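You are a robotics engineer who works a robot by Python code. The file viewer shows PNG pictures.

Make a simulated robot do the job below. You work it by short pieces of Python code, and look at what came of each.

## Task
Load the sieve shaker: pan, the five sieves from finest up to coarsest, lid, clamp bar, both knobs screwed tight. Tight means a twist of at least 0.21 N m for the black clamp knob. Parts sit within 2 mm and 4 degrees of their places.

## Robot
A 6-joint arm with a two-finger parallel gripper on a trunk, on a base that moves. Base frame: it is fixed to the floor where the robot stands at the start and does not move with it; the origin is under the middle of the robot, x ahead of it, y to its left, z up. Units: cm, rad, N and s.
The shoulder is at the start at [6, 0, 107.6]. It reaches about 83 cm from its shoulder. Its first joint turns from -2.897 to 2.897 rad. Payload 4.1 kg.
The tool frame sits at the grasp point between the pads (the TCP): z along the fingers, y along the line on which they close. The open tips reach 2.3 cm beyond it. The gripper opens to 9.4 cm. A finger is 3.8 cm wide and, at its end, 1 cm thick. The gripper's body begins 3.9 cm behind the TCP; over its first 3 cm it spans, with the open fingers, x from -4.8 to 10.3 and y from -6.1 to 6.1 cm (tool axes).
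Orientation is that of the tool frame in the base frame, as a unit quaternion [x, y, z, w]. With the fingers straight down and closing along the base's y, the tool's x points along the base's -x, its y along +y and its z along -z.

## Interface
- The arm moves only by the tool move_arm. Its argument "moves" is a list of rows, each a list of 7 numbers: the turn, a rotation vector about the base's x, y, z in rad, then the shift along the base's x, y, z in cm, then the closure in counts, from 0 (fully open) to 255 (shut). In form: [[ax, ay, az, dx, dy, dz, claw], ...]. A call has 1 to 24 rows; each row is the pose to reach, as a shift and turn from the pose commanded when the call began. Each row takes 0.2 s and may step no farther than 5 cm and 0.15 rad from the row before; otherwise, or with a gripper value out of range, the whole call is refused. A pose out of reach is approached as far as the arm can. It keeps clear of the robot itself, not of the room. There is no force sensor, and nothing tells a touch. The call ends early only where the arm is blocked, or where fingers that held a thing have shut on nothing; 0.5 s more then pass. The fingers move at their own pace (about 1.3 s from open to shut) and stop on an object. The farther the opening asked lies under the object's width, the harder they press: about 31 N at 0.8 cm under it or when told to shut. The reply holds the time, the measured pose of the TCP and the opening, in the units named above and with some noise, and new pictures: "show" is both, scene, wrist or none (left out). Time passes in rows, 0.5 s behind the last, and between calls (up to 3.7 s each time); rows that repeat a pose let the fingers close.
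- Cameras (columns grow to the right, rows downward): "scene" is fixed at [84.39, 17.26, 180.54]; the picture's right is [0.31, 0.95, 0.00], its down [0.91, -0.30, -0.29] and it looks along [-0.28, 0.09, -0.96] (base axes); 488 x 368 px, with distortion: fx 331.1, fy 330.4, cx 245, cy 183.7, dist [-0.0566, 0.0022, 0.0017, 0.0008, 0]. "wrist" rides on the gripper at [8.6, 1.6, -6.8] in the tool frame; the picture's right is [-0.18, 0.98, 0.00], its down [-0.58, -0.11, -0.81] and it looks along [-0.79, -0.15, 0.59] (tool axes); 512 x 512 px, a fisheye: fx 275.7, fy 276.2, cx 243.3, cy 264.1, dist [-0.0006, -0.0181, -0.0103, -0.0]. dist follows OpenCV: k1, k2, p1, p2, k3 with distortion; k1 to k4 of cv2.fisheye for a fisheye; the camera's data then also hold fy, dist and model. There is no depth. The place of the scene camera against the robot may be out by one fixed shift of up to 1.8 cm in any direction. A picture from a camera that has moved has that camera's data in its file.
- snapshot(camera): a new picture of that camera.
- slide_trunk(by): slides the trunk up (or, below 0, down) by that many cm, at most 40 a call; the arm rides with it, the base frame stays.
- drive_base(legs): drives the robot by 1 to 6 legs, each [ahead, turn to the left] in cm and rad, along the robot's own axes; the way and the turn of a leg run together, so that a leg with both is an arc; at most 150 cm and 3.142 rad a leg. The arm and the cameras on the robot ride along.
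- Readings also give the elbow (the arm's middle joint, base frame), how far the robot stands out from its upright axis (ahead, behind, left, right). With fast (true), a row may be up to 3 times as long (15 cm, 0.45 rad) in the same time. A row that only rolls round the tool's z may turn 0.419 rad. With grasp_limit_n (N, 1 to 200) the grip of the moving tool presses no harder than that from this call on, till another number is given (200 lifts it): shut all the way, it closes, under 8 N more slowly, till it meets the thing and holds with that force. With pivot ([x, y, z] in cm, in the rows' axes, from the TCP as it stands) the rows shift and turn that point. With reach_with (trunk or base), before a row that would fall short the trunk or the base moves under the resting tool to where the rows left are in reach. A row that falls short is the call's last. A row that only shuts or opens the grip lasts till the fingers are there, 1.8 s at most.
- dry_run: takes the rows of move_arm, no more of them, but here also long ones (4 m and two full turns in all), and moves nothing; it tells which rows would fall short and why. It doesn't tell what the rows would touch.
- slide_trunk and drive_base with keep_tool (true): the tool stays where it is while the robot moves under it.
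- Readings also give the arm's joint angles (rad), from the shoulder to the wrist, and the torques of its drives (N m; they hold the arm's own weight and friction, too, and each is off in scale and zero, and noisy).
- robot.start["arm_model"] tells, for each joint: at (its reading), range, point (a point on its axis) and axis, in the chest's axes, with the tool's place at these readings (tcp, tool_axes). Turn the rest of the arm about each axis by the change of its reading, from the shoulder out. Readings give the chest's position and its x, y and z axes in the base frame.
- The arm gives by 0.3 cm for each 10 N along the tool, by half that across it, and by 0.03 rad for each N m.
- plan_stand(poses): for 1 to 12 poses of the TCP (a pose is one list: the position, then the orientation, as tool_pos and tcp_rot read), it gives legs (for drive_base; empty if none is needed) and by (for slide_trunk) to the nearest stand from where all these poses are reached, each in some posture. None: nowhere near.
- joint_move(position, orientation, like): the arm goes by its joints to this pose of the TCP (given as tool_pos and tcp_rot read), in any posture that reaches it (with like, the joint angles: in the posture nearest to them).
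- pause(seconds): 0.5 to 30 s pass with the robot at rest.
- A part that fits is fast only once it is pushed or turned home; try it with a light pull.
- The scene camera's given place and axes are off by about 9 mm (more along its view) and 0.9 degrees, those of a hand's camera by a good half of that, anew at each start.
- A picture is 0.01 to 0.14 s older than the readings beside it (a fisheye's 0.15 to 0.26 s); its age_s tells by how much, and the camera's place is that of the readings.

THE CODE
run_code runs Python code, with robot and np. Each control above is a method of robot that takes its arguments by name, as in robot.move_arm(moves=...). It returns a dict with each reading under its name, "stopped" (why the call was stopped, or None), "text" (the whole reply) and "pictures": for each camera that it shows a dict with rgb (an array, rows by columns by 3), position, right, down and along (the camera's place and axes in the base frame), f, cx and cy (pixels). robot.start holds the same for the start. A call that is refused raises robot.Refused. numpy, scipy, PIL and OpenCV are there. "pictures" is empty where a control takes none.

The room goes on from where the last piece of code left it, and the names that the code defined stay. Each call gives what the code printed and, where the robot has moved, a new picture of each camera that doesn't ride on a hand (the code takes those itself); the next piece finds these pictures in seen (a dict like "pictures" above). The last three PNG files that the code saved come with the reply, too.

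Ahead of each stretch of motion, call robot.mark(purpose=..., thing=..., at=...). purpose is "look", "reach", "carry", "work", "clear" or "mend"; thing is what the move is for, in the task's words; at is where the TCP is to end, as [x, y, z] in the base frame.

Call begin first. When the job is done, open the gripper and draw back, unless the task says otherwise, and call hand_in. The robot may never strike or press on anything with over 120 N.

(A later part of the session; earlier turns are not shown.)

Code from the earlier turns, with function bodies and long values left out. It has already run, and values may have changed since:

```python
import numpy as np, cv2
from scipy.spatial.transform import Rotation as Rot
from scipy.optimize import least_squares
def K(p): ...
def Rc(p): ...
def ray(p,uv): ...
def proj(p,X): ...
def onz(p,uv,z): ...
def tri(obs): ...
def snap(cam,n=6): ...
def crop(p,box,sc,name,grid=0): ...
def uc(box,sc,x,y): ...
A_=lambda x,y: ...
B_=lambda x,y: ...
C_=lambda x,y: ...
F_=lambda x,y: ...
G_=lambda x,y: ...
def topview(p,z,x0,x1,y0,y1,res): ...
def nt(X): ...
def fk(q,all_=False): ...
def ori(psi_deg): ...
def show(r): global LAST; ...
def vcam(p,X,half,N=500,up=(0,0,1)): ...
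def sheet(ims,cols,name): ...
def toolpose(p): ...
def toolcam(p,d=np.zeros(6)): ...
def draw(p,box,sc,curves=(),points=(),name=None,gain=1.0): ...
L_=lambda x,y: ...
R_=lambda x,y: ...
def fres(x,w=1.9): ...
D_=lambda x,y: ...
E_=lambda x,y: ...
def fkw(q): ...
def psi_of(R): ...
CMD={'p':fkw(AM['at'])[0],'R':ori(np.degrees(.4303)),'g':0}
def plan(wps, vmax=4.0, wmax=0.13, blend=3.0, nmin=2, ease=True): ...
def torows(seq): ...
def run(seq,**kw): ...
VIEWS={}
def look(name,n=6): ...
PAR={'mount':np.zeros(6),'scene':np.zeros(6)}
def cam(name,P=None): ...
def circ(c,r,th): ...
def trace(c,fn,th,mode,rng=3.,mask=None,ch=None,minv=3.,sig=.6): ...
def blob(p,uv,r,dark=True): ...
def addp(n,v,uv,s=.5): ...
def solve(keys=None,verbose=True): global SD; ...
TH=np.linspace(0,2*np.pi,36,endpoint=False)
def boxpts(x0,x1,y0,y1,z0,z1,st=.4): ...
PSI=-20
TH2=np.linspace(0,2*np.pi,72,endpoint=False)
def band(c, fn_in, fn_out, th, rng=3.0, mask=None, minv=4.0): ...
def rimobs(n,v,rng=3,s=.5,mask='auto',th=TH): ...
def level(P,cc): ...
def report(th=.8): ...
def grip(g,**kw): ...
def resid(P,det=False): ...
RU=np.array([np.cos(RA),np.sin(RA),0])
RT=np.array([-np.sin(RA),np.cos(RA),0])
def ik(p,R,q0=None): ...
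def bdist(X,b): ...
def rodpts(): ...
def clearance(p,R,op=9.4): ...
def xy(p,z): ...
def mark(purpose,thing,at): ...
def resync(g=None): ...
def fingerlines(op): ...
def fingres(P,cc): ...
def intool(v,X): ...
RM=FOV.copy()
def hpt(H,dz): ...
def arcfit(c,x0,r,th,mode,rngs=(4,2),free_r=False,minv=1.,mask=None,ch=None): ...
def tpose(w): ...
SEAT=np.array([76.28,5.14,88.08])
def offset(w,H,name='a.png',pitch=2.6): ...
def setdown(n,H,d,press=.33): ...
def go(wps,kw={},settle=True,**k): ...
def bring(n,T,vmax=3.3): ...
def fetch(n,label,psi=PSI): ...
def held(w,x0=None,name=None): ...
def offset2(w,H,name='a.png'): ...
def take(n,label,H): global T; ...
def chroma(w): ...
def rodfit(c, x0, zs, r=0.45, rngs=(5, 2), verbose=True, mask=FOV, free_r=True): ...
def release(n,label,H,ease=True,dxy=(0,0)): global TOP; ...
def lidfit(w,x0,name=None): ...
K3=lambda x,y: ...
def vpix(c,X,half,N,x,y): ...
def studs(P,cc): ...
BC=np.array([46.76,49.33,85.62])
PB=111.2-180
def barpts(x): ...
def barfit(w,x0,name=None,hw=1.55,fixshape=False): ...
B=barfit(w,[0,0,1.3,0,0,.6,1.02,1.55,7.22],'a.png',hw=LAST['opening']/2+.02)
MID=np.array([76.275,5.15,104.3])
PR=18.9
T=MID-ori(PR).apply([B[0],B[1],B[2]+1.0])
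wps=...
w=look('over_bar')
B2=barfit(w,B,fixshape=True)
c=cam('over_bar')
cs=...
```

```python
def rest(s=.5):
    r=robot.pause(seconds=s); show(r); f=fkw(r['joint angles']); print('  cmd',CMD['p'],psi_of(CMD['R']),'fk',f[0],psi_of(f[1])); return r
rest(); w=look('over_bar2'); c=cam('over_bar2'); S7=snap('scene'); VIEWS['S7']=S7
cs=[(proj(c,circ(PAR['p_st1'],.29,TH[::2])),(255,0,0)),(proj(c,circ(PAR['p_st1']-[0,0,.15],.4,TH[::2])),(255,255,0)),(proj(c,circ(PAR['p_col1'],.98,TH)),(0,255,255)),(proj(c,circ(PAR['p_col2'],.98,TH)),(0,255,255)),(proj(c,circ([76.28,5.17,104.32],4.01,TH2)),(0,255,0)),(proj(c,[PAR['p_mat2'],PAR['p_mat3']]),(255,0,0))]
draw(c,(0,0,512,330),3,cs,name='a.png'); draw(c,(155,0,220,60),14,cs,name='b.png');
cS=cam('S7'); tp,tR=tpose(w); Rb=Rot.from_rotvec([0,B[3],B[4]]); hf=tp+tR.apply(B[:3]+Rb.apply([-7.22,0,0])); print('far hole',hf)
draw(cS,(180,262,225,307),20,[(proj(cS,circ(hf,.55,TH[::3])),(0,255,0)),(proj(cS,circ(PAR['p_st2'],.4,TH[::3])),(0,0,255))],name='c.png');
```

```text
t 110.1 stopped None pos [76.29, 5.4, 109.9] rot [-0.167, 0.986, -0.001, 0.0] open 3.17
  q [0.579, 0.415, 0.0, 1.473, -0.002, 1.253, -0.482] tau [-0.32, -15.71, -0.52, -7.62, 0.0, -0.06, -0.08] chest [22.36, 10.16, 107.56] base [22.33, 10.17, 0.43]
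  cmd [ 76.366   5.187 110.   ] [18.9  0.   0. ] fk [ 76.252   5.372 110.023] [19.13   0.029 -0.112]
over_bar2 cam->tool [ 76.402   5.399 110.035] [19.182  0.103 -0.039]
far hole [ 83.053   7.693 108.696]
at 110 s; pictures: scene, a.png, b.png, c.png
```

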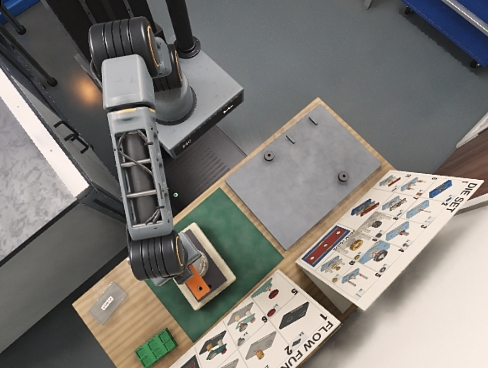

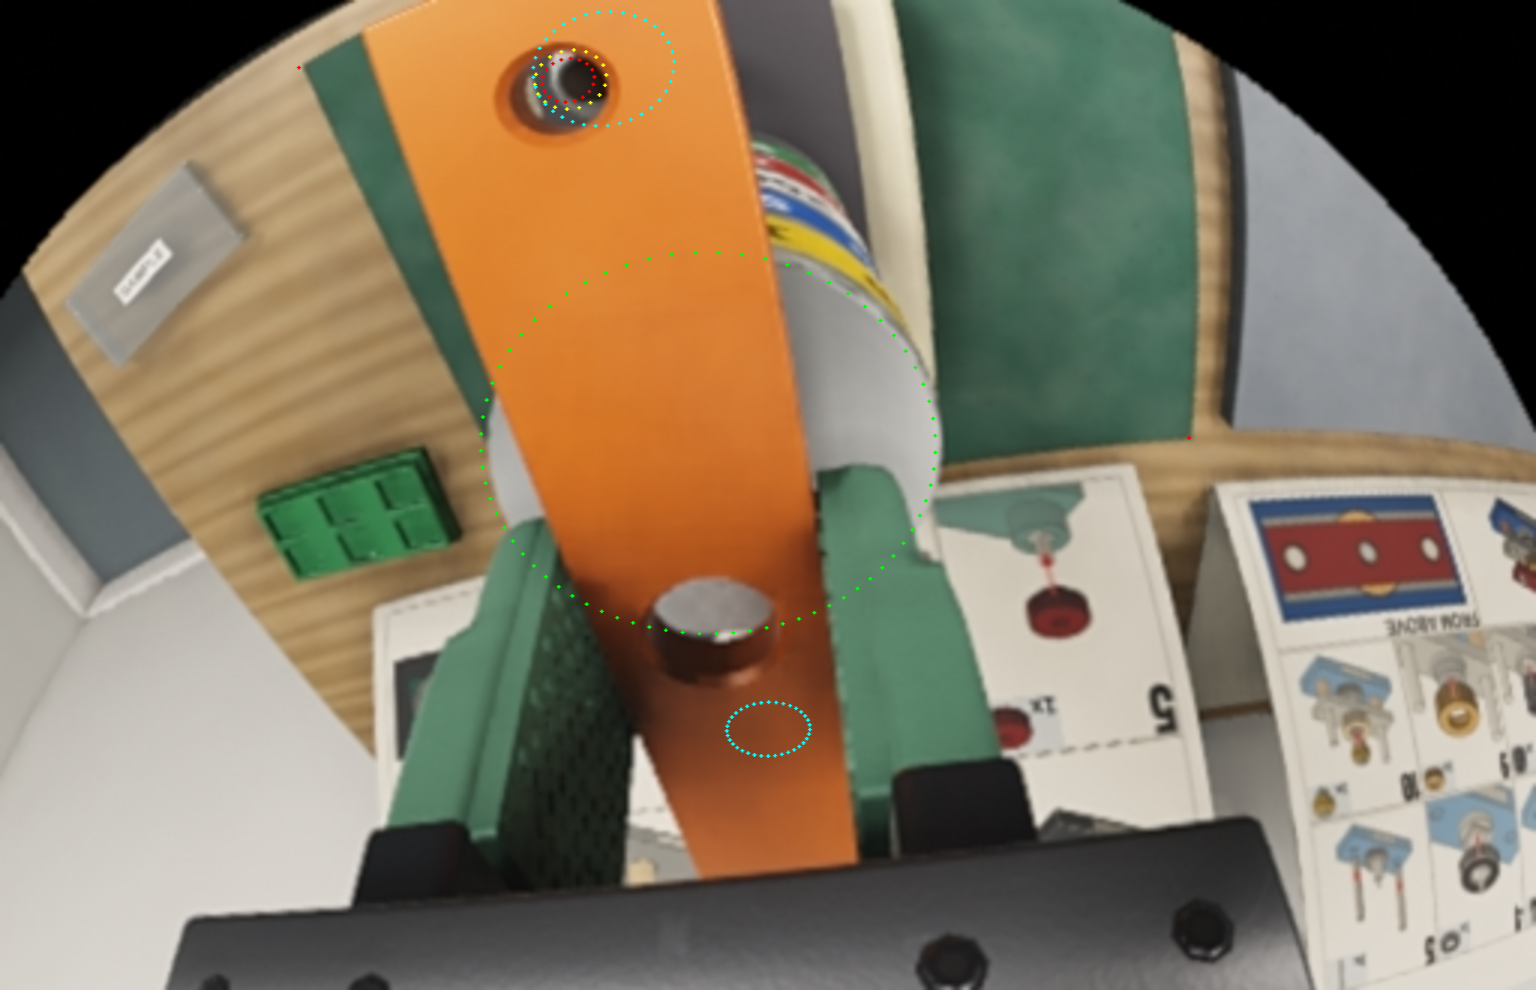

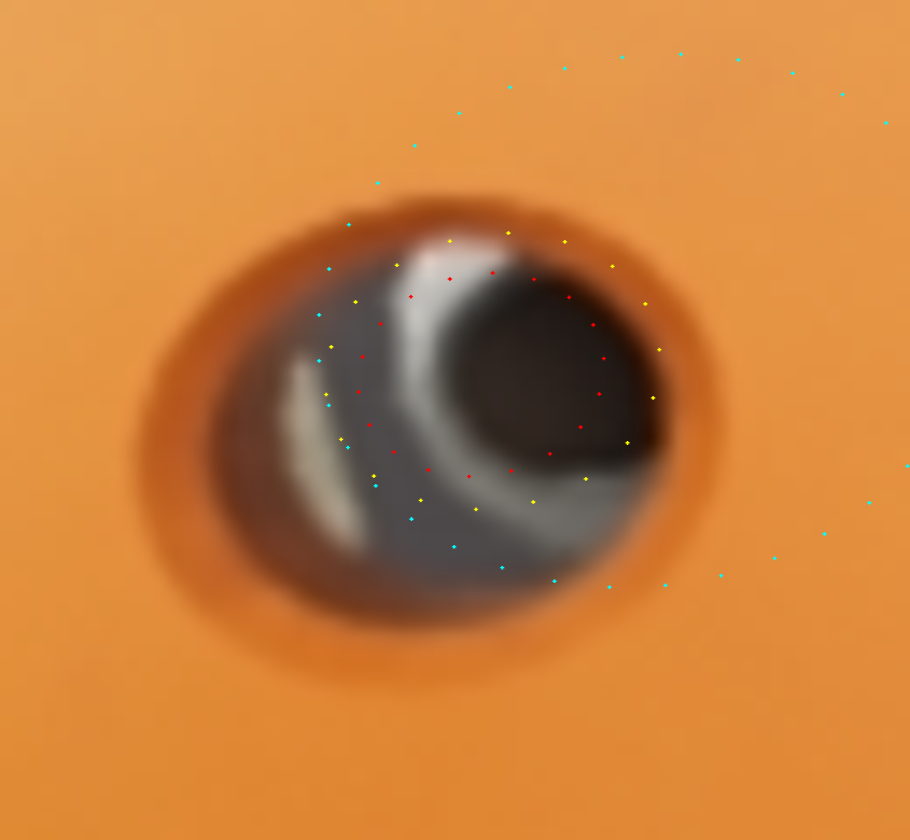

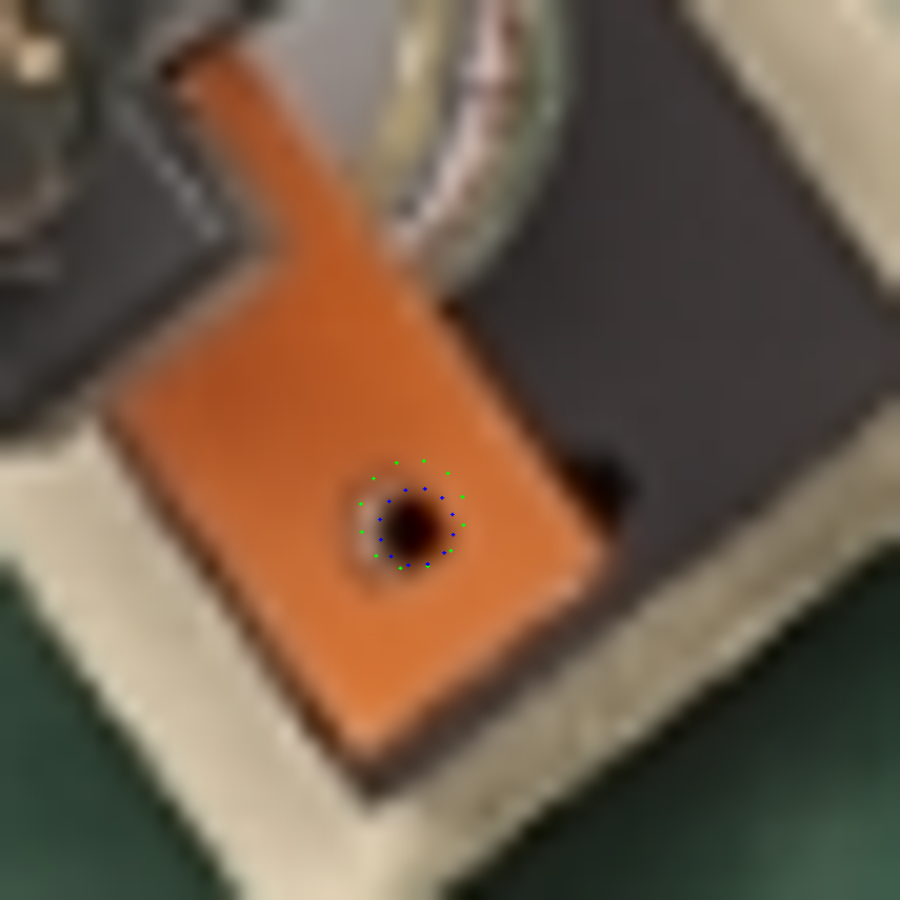

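```python
PR=18.7; T=CMD['p']+[-.02,-.025,0]
go([(xy(T,108.7),ori(PR),255)],vmax=.4)
w=look('bar_in'); c=toolcam(w,PAR['mount']); B2=barfit(w,B,'a.png',fixshape=True)
```

```text
t 111.7 stopped None pos [76.28, 5.24, 108.68] rot [-0.163, 0.987, 0.0, -0.001] open 3.17
  q [0.581, 0.428, 0.0, 1.492, 0.0, 1.222, -0.478] tau [0.16, -15.14, 0.0, -7.98, -0.33, -0.53, 0.07] chest [22.33, 10.18, 107.56] base [22.33, 10.17, 0.432]
  cmd [ 76.346   5.162 108.7  ] [18.7  0.   0. ] fk [ 76.332   5.294 108.757] [18.751  0.03   0.011] meas [18.755  0.113  0.019]
bar_in cam->tool [ 76.47    5.223 108.646] [18.803  0.08   0.052]
bar [ 0.097 -0.032  1.4  ] [1.56  0.556] [0.448 0.915 1.582 7.22 ] [35, 34, 18, 33] 1.36
at 112 s; pictures: scene, a.png
```

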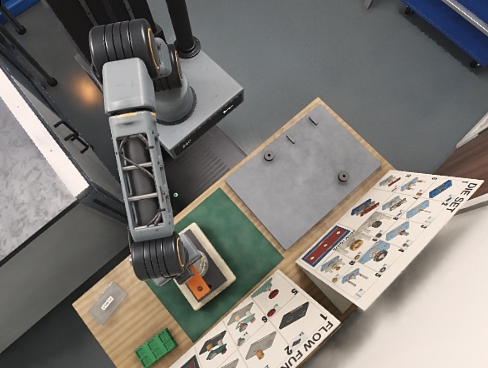

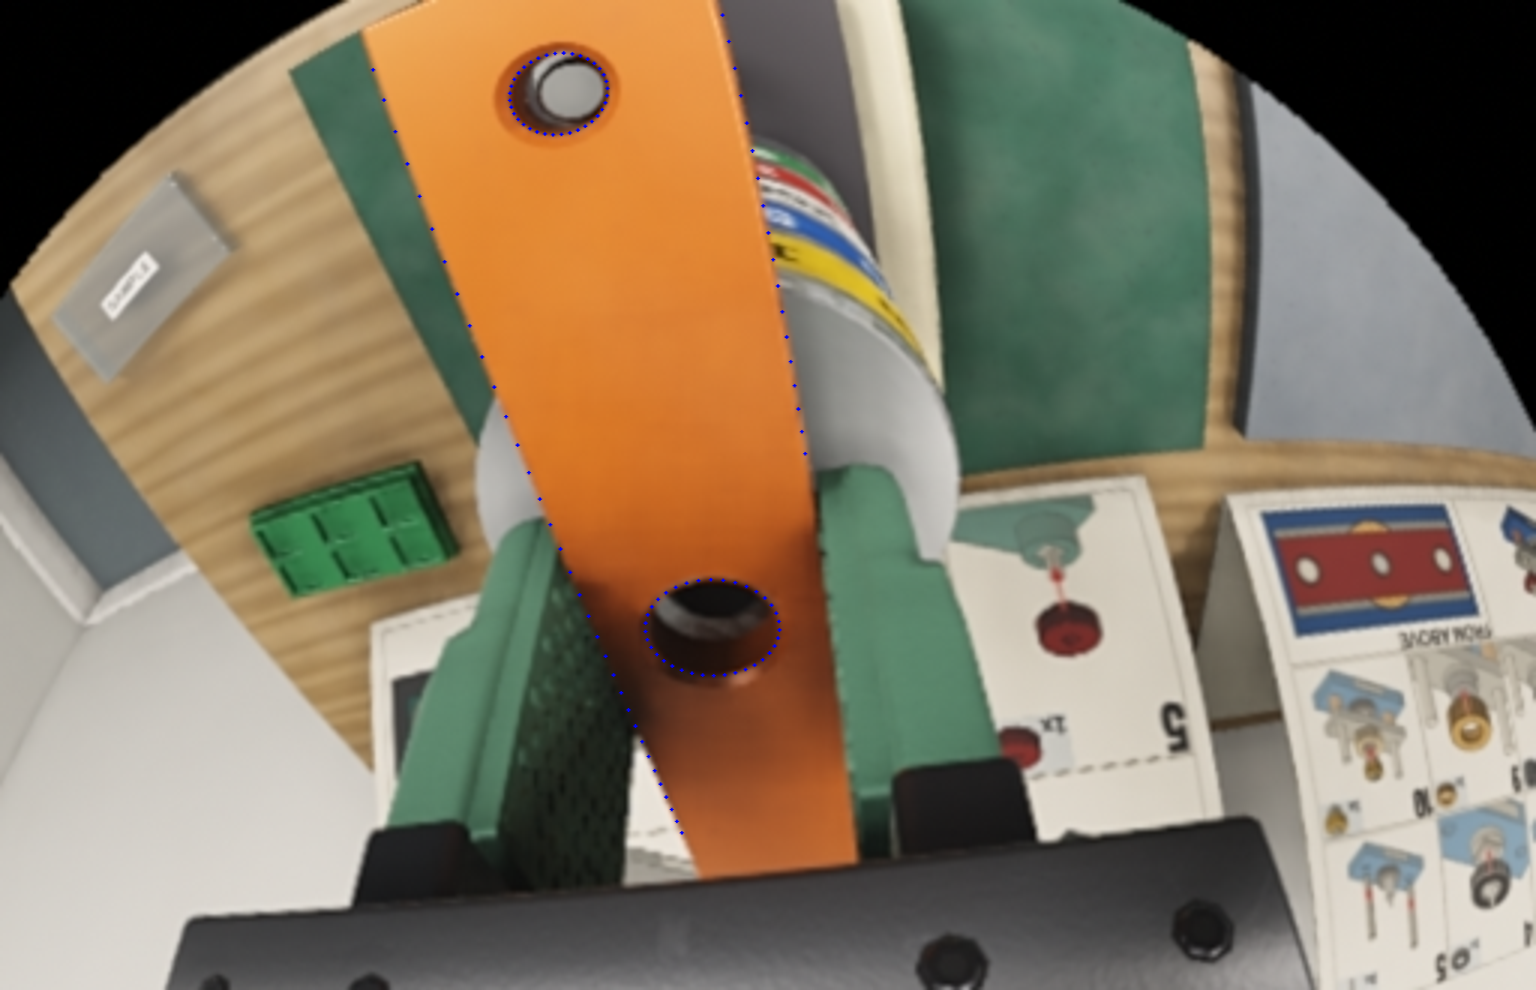

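```python
go([(xy(T,106.33),ori(PR),255)],vmax=.55)
w=look('set_bar'); print(tpose(w)[0]); draw(w,(0,0,512,330),3,name='a.png');
```

```text
t 113.4 stopped None pos [76.21, 5.29, 106.63] rot [-0.163, 0.987, 0.0, 0.0] open 3.17
  q [0.581, 0.445, 0.0, 1.529, 0.0, 1.166, -0.478] tau [1.11, -10.63, -0.27, -4.22, -0.57, -0.09, 0.08] chest [22.31, 10.19, 107.58] base [22.33, 10.17, 0.43]
  cmd [ 76.346   5.162 106.33 ] [18.7  0.   0. ] fk [ 76.335   5.294 106.713] [18.751 -0.072 -0.041] meas [18.755  0.     0.   ]
set_bar cam->tool [ 76.462   5.264 106.721] [18.905  0.055  0.004]
[ 76.336   5.283 106.698]
at 113 s; pictures: scene, a.png
```

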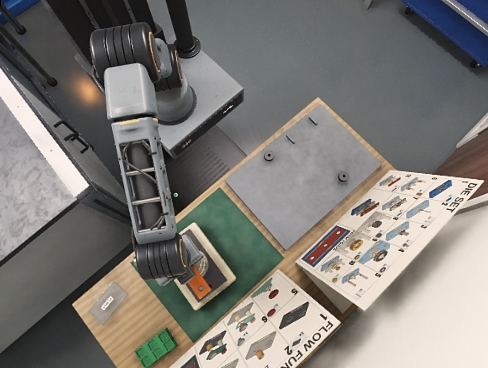

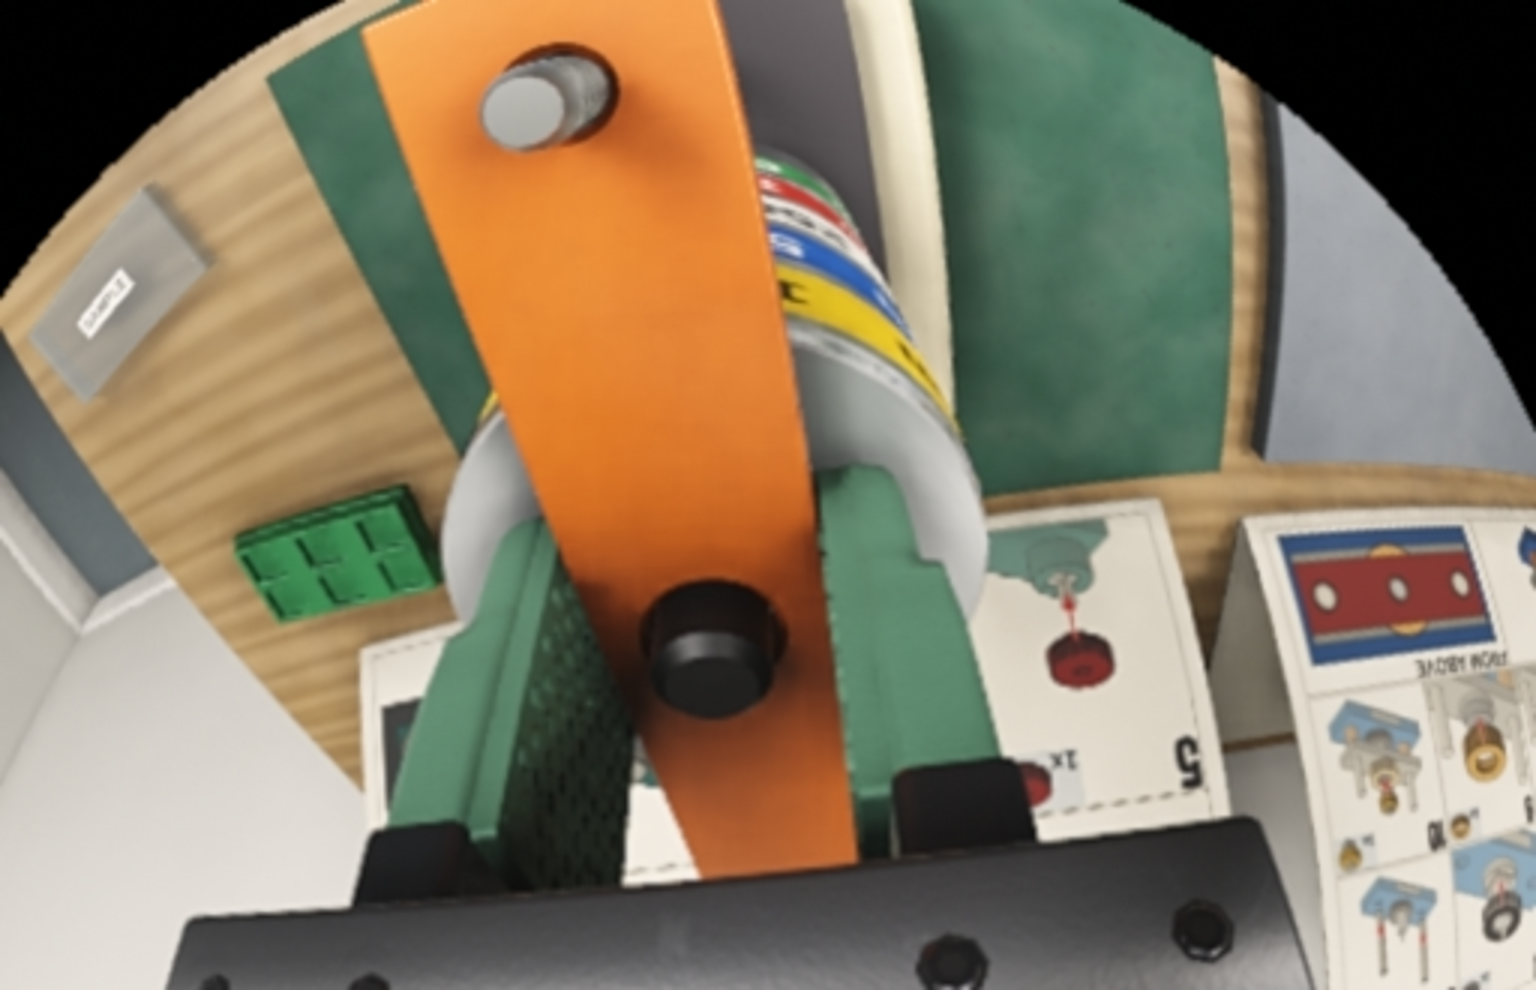

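```python
mark('clear','clamp bar',xy(T,111))
run([(xy(T,106.72),ori(PR),255),(xy(T,106.72),ori(PR),115)])
w=look('rel_bar'); print(tpose(w)[0])
c=toolcam(w,PAR['mount'])
for n in ['set_bar','rel_bar']:
    c=toolcam(VIEWS[n],PAR['mount']); s_=arcfit(c,[7.35,0.02,-.4],.3,TH,-1,rngs=(5,2),free_r=True); tp,tR=tpose(VIEWS[n]); print(tp+tR.apply(s_[:3]))
sheet([draw(VIEWS[n],(100,0,350,300),3) for n in ['set_bar','rel_bar']],2,'a.png')
# board
for nm,o in [('board corner',[('S0',F_(835,808)),('over_lid',K3(1262,211)),('over_bar2',K3(1133,465))]),('5',[('S0',F_(881,873)),('over_lid',K3(1465,490)),('over_bar2',K3(1153,722))]),('6',[('over_lid',K3(1258,578)),('W1',G_(340,575))])]:
    X,e=tri([(cam(v),u) for v,u in o]); print(nm,nt(X),e)
ims=[]
for v,k in [('W4','p_knob1'),('g_blue','p_knob1'),('g_red','p_knob1')]:
    c=cam(v); X=PAR[k]; u=proj(c,X-[0,0,.7])[0].astype(int); b=(u[0]-48,u[1]-48,u[0]+48,u[1]+48)
    ims+=[draw(c,b,6,gain=1.8),draw(c,b,6,[(proj(c,circ(X,1.5,TH)),(255,0,0)),(proj(c,circ(X,.4,TH[::3])),(255,0,0)),(proj(c,circ(X-[0,0,1.3],1.5,TH)),(0,255,0)),(proj(c,circ(X-[0,0,1.8],1.5,TH)),(0,255,255))],gain=1.8)]
sheet(ims[0::2]+ims[1::2],3,'b.png')
```

```text
t 114.3 stopped None pos [76.31, 5.1, 106.6] rot [-0.162, 0.987, -0.001, 0.001] open 5.17
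  q [0.583, 0.443, 0.0, 1.531, 0.0, 1.168, -0.48] tau [-0.65, -14.92, -0.4, -6.48, -0.01, -0.11, -0.05] chest [22.35, 10.15, 107.56] base [22.33, 10.17, 0.43]
  cmd [ 76.346   5.162 106.72 ] [18.7  0.   0. ] fk [ 76.233   5.21  106.747] [18.751  0.029  0.012] meas [18.642 -0.094 -0.132]
rel_bar cam->tool [ 76.343   5.151 106.751] [18.84   0.047  0.059]
[ 76.295   5.154 106.709]
  arc [ 7.305  0.07  -0.4    0.301] n 36 / 36 rms 0.09
[ 69.399   2.991 107.099]
  arc [ 7.226  0.195 -0.4    0.295] n 16 / 36 rms 0.81
[ 69.39    3.013 107.11 ]
board corner [88.578 -9.589 82.416] [array([ 0.2, -0.7]), array([0.5, 0.5]), array([-1.2,  0. ])]
5 [ 94.439 -11.914  95.232] [array([-0.1,  0.3]), array([-5.6, -4.7]), array([3.8, 5.3])]
6 [ 94.437 -21.671  93.429] [array([0.2, 0.2]), array([-0.1, -0.2])]
at 114 s; pictures: scene, a.png, b.png
```

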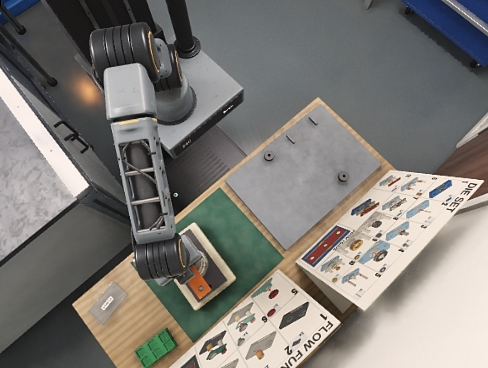

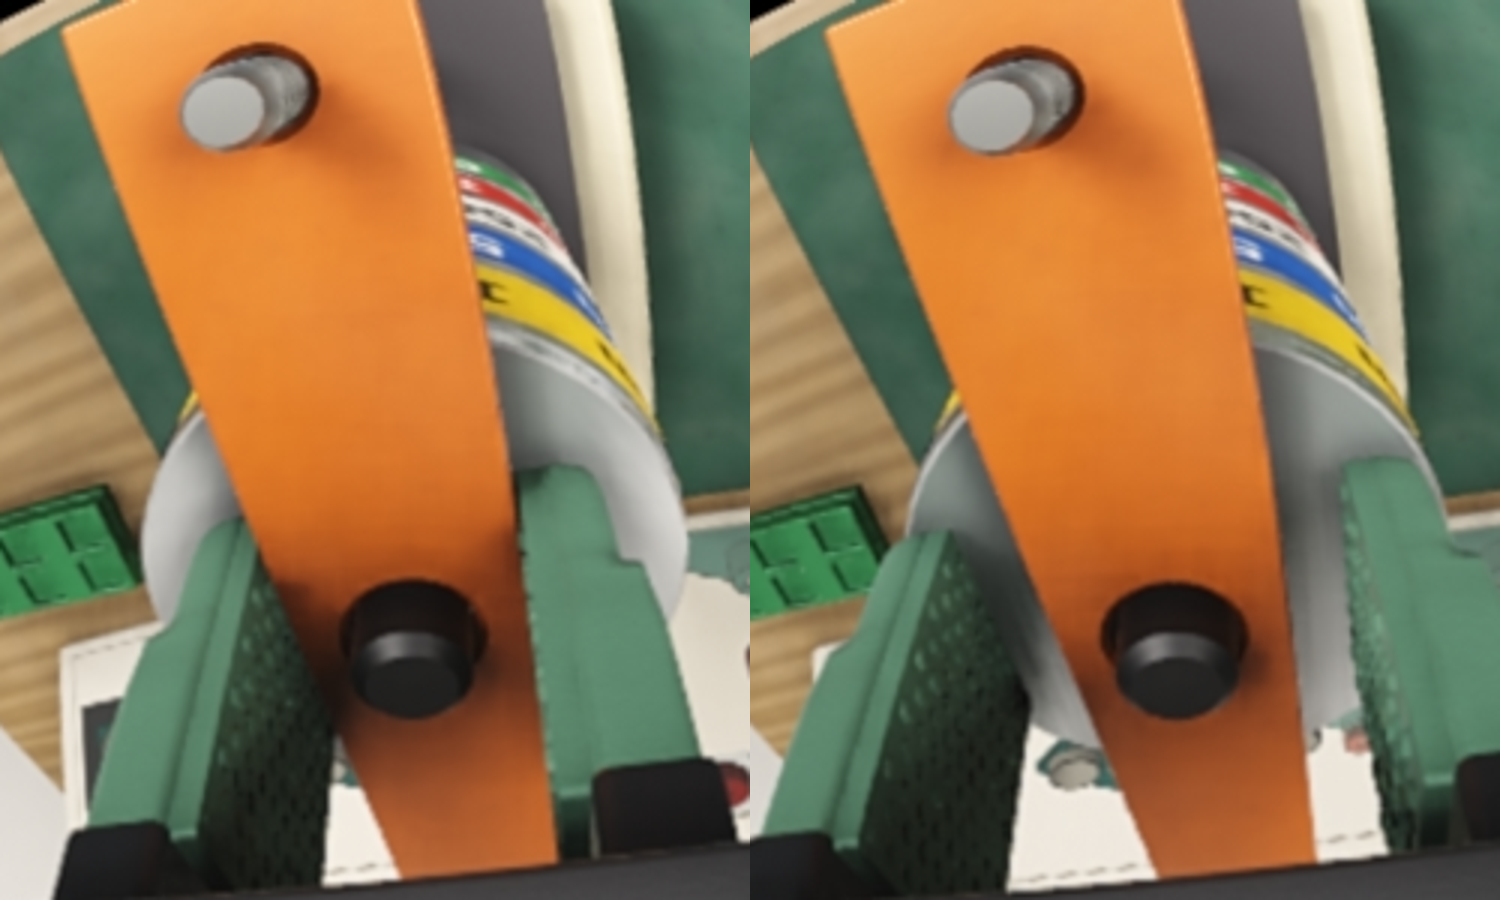

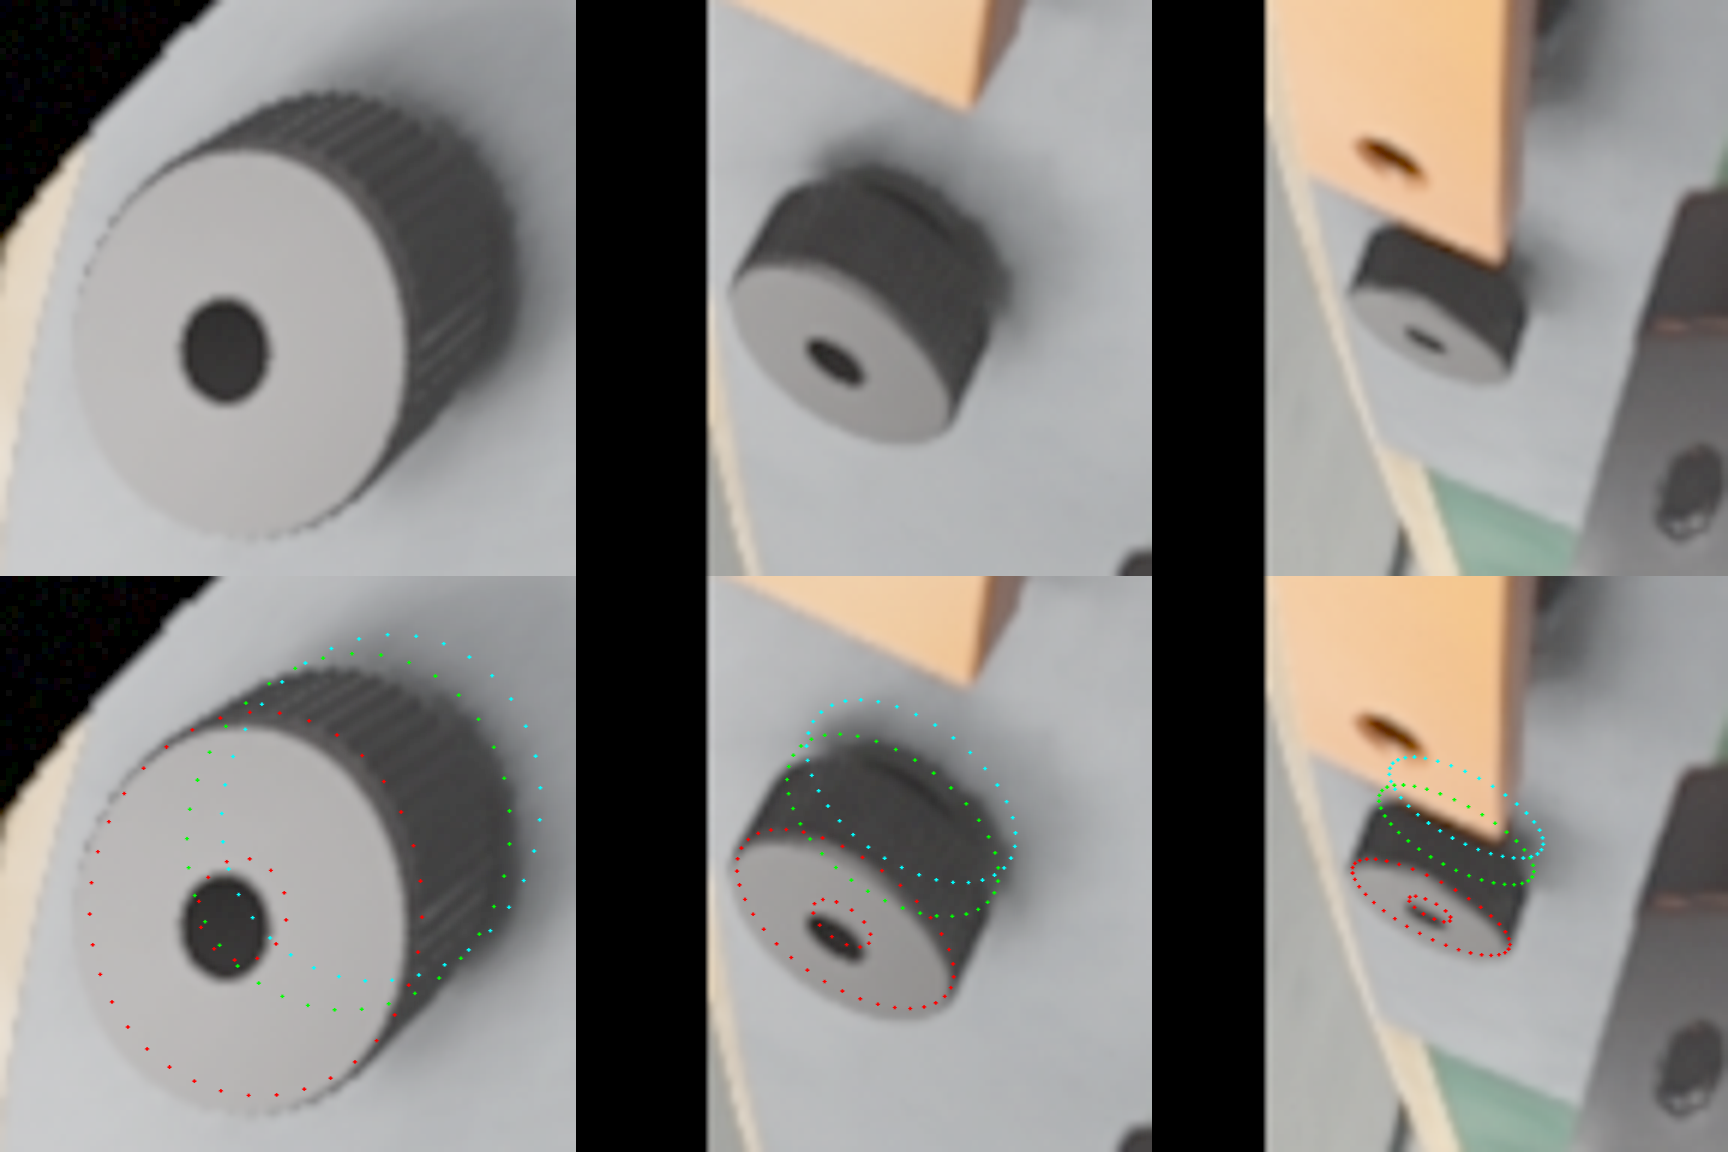

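```python
ob=[]
for v,xx,yy in [('W4',225,352),('g_blue',835-576,362),('g_red',1426-1152,339)]:
    c=cam(v); u=proj(c,PAR['p_knob1']-[0,0,.7])[0].astype(int); ob.append((c,uc((u[0]-48,u[1]-48),6,xx,yy)))
K1,e=tri(ob); print(K1,e)
PK=85; c=K1+.2*ori(-20).apply([1,0,0]); zg=85.95
mark('reach','first clamp knob',xy(c,zg))
wps=[(xy(CMD['p'],111),ori(PR),115),(xy(SEAT+9*RT,110.5),ori(PR+12),115),(xy(c,91),ori(PK),115),(xy(c,zg),ori(PK),115)]
print(len(plan(wps,vmax=3.5,blend=1.8)),ik(wps[-1][0],wps[-1][1]))
go(wps,vmax=3.5,blend=1.8)
def fmask(w):
    c=toolcam(w,PAR['mount']); op=w['read']['opening']; m=RM.copy()
    for s in(-1,1):
        ys=sorted([s*(op/2),s*(op/2+1.6)]); hull=cv2.convexHull(proj(c,boxpts(-2,2.05,ys[0],ys[1],-4,2.45)).astype(np.int32))
        if s==1: cv2.fillPoly(m,[hull],0)
    return m
def knobfit(w,x0,name=None,z=None):
    c=toolcam(w,PAR['mount']); x=np.array(x0,float); m=fmask(w)
    for rng in(7,3,1.6):
        A=[trace(c,lambda t:circ(x,r,t),TH,md,min(rng,4) if r<1 else rng,m,minv=1.) for r,md in((1.5,'abs'),(.39,'abs'))]
        s=least_squares(lambda y:np.concatenate([((proj(c,circ(y,r,a[:,0]))-a[:,1:3])*a[:,3:5]).sum(1)/.4 for r,a in zip((1.5,.39),A)]+[[(y[2]-x0[2])/(.3 if z is None else z)]]),x,loss='cauchy'); x=s.x
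    print('knob',x,[len(a) for a in A],round(float(np.median(np.abs(s.fun)))*.4,2))
    if name: draw(c,(140,110,340,300),5,[(proj(c,circ(x,r,TH[::k])),(255,0,0)) for r,k in((1.5,1),(.39,3))],name=name,gain=1.6)
    return x
w=look('pre_k1'); Hk=knobfit(w,[-.2,0,.7],'a.png'); tp,tR=tpose(w); print(tp,tp+tR.apply(Hk))
```

```text
[51.948 36.056 85.269] [array([0. , 0.2]), array([-0. , -0.4]), array([-0. ,  0.2])]
18 (array([-0.343,  0.485,  0.   ,  2.279, -0.   ,  0.378, -0.71 ]), np.float64(2.1316282072803006e-14))
t 118.4 stopped None pos [51.68, 36.12, 86.01] rot [-0.675, 0.737, -0.002, -0.001] open 5.17
  q [-0.347, 0.483, 0.0, 2.279, -0.01, 0.38, -0.695] tau [0.13, -11.38, -0.39, -3.47, -0.02, -0.18, -0.09] chest [22.33, 10.16, 107.57] base [22.33, 10.17, 0.43]
  cmd [51.76  36.124 85.95 ] [85.  0.  0.] fk [51.714 36.155 86.   ] [84.887  0.159 -0.14 ] meas [84.971  0.239 -0.092]
pre_k1 cam->tool [51.732 36.109 85.986] [84.838  0.183 -0.153]
knob [-0.03  -0.099  0.678] [30, 36] 0.52
[51.709 36.128 86.009] [51.811 36.146 85.331]
at 118 s; pictures: scene, a.png
```

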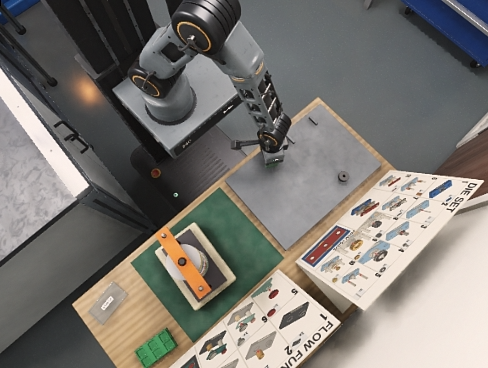

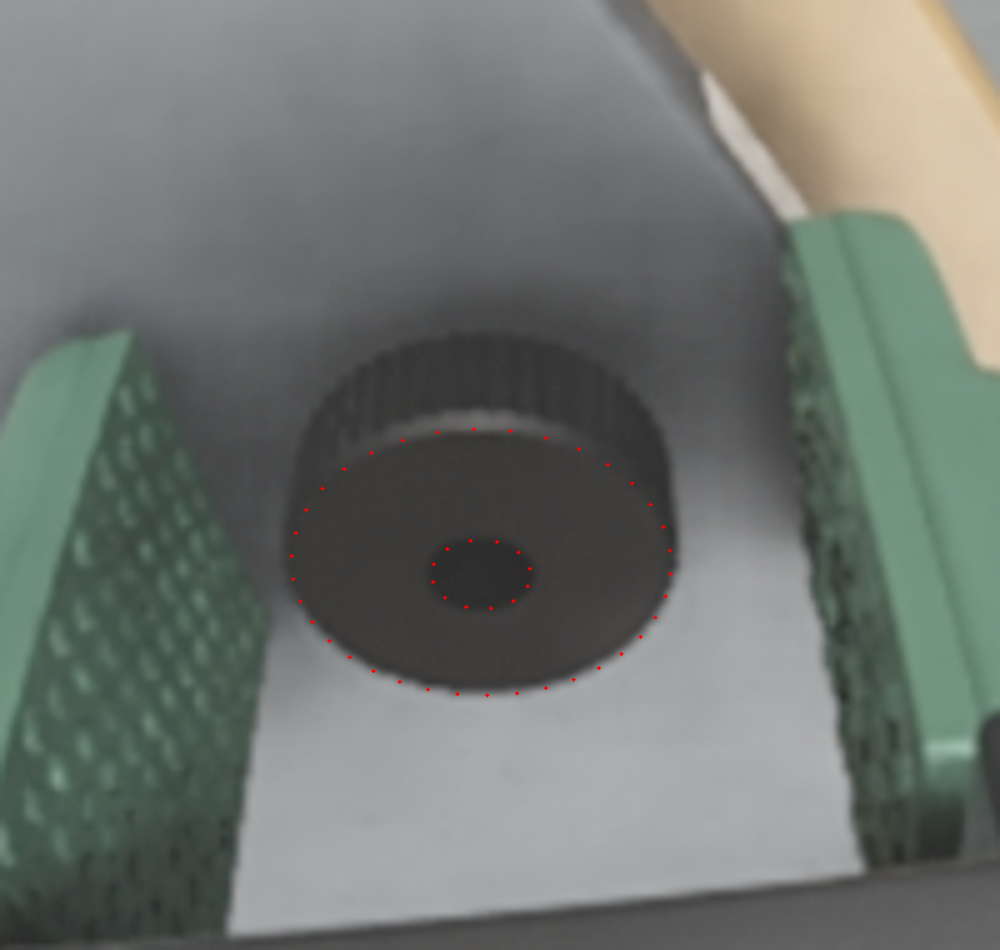

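```python
grip(255,grasp_limit_n=18); w=look('g_k1'); Hk=knobfit(w,Hk)
assert 2.8<LAST['opening']<3.3
ST1=np.array([69.36,2.89,107.08]); PS=151
T=ST1-ori(PS).apply([Hk[0]+.1,0,0]); print(T); mark('carry','first clamp knob',xy(T,108.0))
wps=[(xy(CMD['p'],91),ori(PK),255),(xy(T+10*RT-3*RU,112),ori(PS-10),255),(xy(T,113),ori(PS),255)]
print(len(plan(wps,vmax=3.0,blend=1.8)),ik(wps[-1][0],wps[-1][1],[.6,.3,0,1.6,0,1.2,-2.8]))
s=plan(wps,vmax=3.0,blend=1.8); run(s+[s[-1]]*3)
w=look('over_k1'); Hk=knobfit(w,Hk); c=cam('over_k1')
cs=[(proj(c,circ(ST1,.3,TH[::3])),(255,0,0)),(proj(c,circ([76.27,5.17,106.35],.62,TH[::2])),(0,255,0))]
draw(c,(0,0,512,330),3,cs,name='a.png',gain=1.2);
```

```text
t 120.0 stopped None pos [51.68, 36.14, 85.97] rot [-0.675, 0.737, -0.002, -0.001] open 2.93
  q [-0.347, 0.483, 0.0, 2.278, -0.01, 0.38, -0.693] tau [-0.14, -11.89, -0.3, -3.41, -0.05, -0.11, -0.04] chest [22.34, 10.17, 107.56] base [22.33, 10.17, 0.43]
  cmd [51.76  36.124 85.95 ] [85.  0.  0.] fk [51.748 36.188 86.016] [84.772  0.115 -0.177] meas [84.971  0.239 -0.092]
g_k1 cam->tool [51.743 36.117 85.944] [84.836  0.199 -0.16 ]
knob [-0.005 -0.006  0.641] [26, 36] 0.55
[ 69.277   2.936 107.08 ]
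19 (array([ 0.661,  0.191,  0.   ,  1.693,  0.   ,  1.257, -2.866]), np.float64(1.4210854715202004e-14))
t 124.5 stopped None pos [69.38, 2.95, 113.01] rot [0.968, -0.25, 0.0, -0.001] open 2.93
  q [0.658, 0.19, 0.0, 1.693, 0.002, 1.258, -2.864] tau [0.4, -12.0, -0.09, -7.17, -0.04, -0.21, -0.07] chest [22.35, 10.16, 107.56] base [22.33, 10.17, 0.43]
  cmd [ 69.277   2.936 113.   ] [151.   0.   0.] fk [ 69.292   3.077 113.053] [151.012  -0.004  -0.108] meas [151.038  -0.029  -0.111]
over_k1 cam->tool [ 69.298   3.025 112.977] [151.061   0.093  -0.062]
knob [0.029 0.026 0.603] [24, 36] 0.34
at 125 s; pictures: scene, a.png
```

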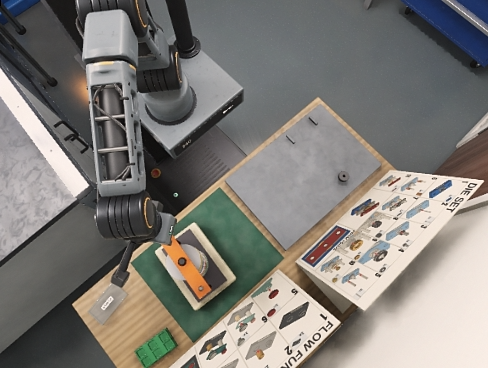

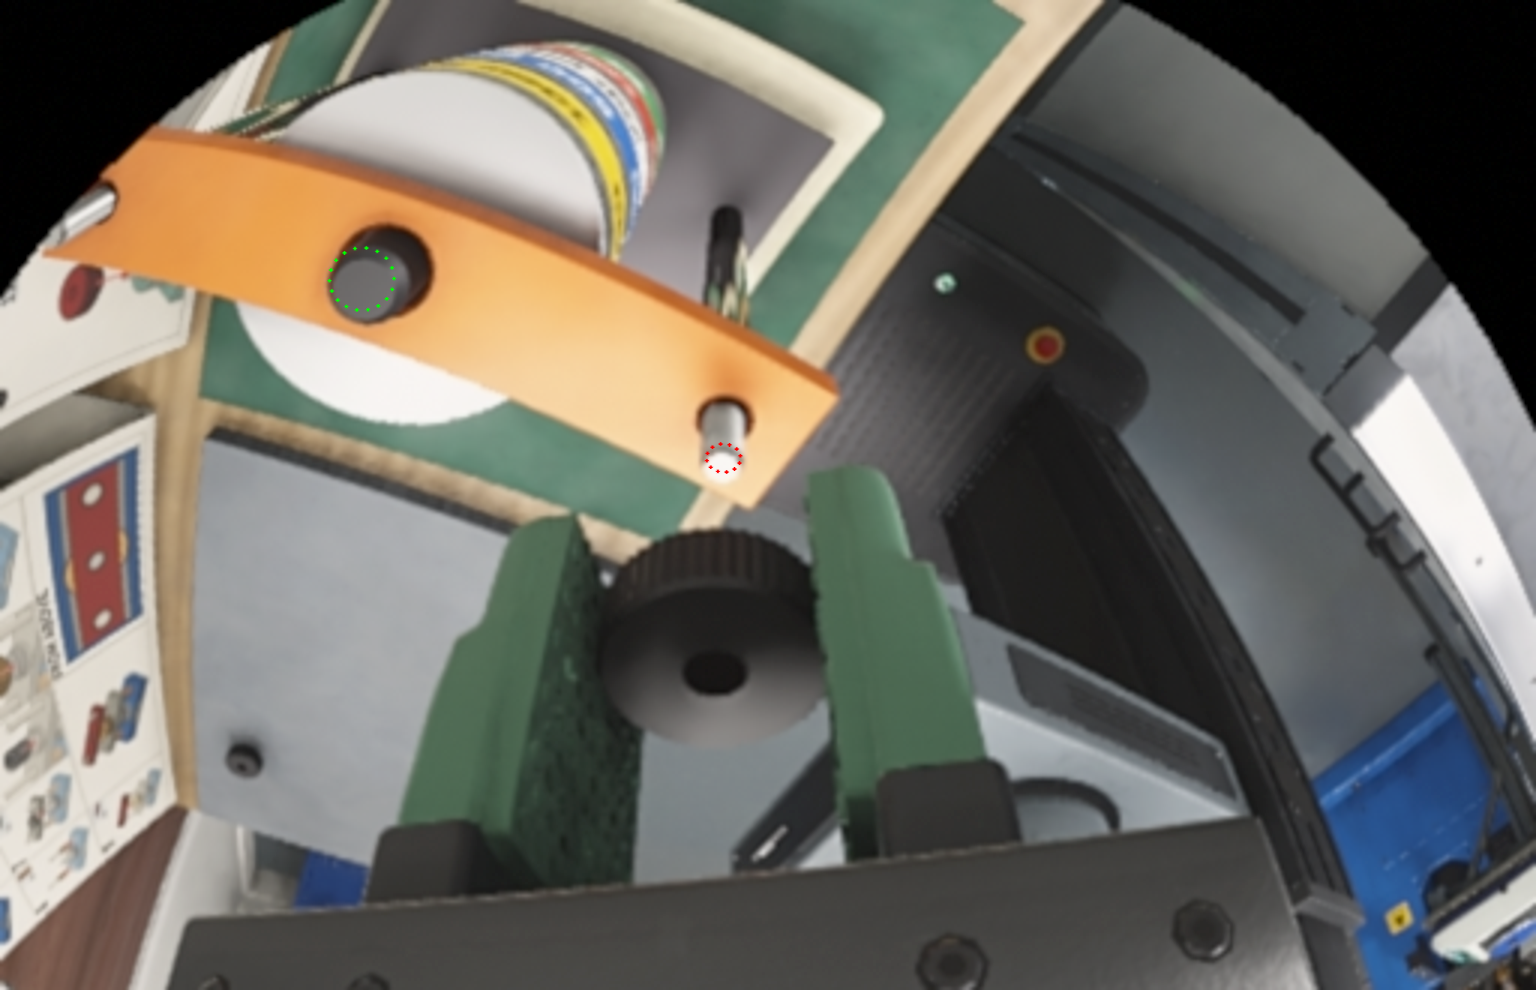

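```python
def studfit(w,ST,name=None,x0=None):
    c=toolcam(w,PAR['mount']); tp,tR=tpose(w); st=tR.inv().apply(ST-tp); print('map',st)
    u=proj(c,st)[0].astype(int); b=(u[0]-30,u[1]-35,u[0]+30,u[1]+25); print(b)
    if name: draw(c,b,14,name=name)
    return c,st,b
c,st,b=studfit(w,ST1,'a.png')
Hk=knobfit(w,Hk,'b.png')
for z in (.6,.68,.75): print(onz(c,blob(w,K3(715,673),15),z))
```

```text
map [0.09  0.103 5.943]
(np.int64(210), np.int64(117), np.int64(270), np.int64(177))
knob [0.031 0.027 0.602] [24, 36] 0.34
[[0.089 0.008 0.6  ]]
[[ 0.01 -0.01  0.68]]
[[-0.06  -0.025  0.75 ]]
at 125 s; pictures: a.png, b.png
```

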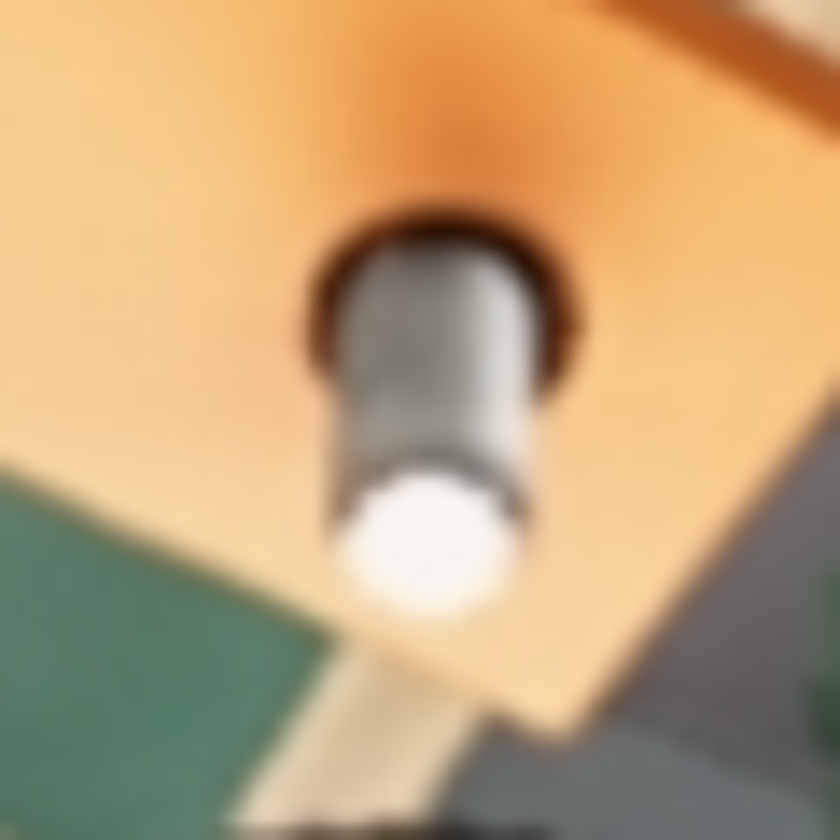

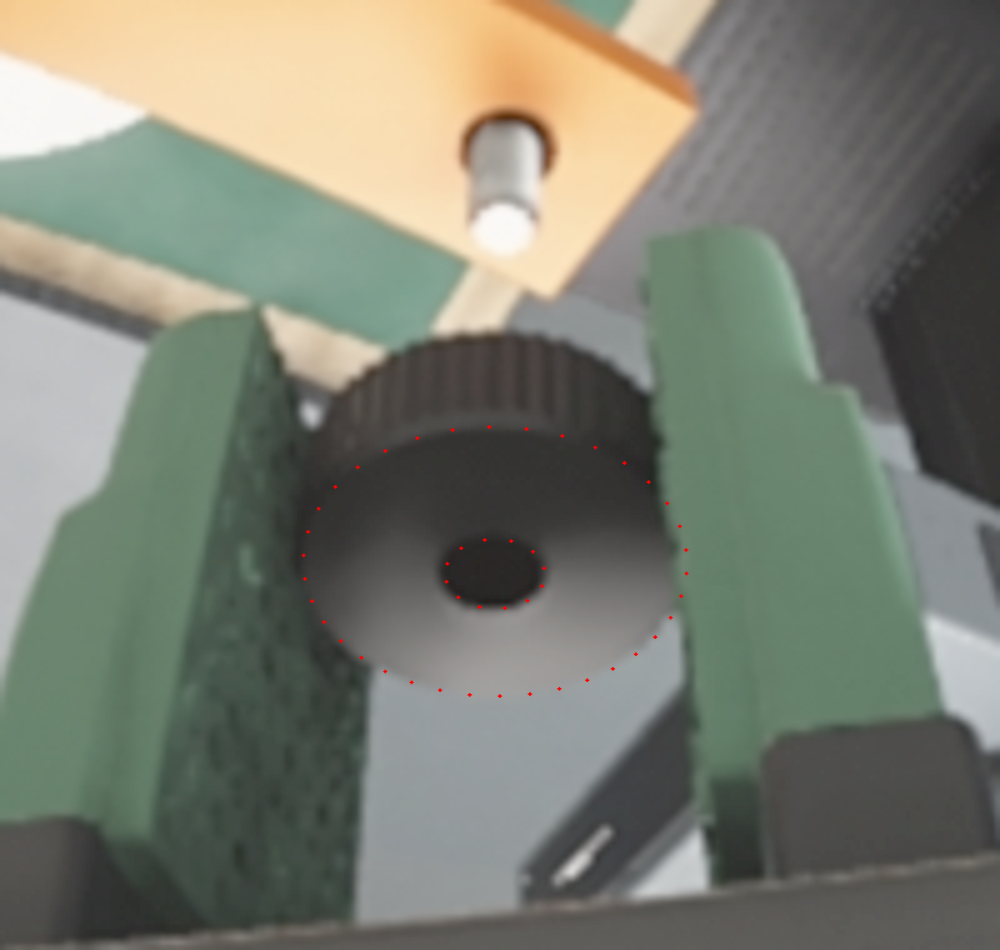

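```python
Hk=np.array([-.035,-.02,.72]); tp,tR=tpose(w)
s1=onz(c,uc(b,14,428,544),st[2])[0]; s2=onz(c,uc(b,14,445,324),tp[2]-105.4)[0]; print(s1,s2,tp+tR.apply(s1),tp+tR.apply(s2))
print('rod base',onz(cam('over_k1'),K3(727,216),88.08),'pl2',onz(cam('over_k1'),K3(834,142),88.1),PAR['p_pl1'],'knob2',onz(cam('over_k1'),K3(242,762),85.27),PAR['p_knob2'])
print('lid', arcfit(cam('over_k1'),[76.27,5.17,104.35],4.01,np.radians(np.r_[np.arange(-130,-20,4.),np.arange(55,150,4.)]),'abs',rngs=(4,2),free_r=True))
print('corr',tR.apply(s1-Hk))
```

```text
[-0.102  0.032  5.943] [-0.038  0.106  7.623] [ 69.226   3.045 107.08 ] [ 69.249   2.951 105.4  ]
rod base [[69.211  2.997 88.08 ]] pl2 [[69.262 -1.99  88.1  ]] [69.53  -2.174 88.092] knob2 [[65.646 54.576 85.27 ]] [65.662 55.431 85.173]
  arc [ 76.091   5.289 104.35    3.992] n 52 / 52 rms 0.16
lid [ 76.091   5.289 104.35    3.992]
corr [-0.077 -0.008 -5.224]
at 125 s; pictures: none, as the robot has not moved
```

```python
T=np.array([69.24,2.92,109.3])
go([(xy(T,110.4),ori(PS),255),(xy(T,109.25),ori(PS),255)],vmax=.65,blend=.3)
w=look('on_k1'); print(tpose(w)[0]); knobfit(w,Hk,'a.png');
```

```text
t 126.5 stopped None pos [69.29, 2.86, 109.19] rot [0.968, -0.25, 0.0, -0.001] open 2.93
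  q [0.661, 0.22, 0.0, 1.77, 0.002, 1.152, -2.866] tau [-0.17, -11.84, -0.42, -7.14, -0.1, -0.12, -0.03] chest [22.35, 10.16, 107.56] base [22.33, 10.17, 0.43]
  cmd [ 69.24   2.92 109.25] [151.   0.   0.] fk [ 69.214   2.963 109.253] [150.943  -0.058  -0.089] meas [151.038  -0.029  -0.111]
on_k1 cam->tool [ 69.216   2.989 109.24 ] [151.006   0.087  -0.129]
[ 69.24    2.937 109.238]
knob [ 0.011 -0.002  0.625] [27, 36] 0.49
at 127 s; pictures: scene, a.png
```

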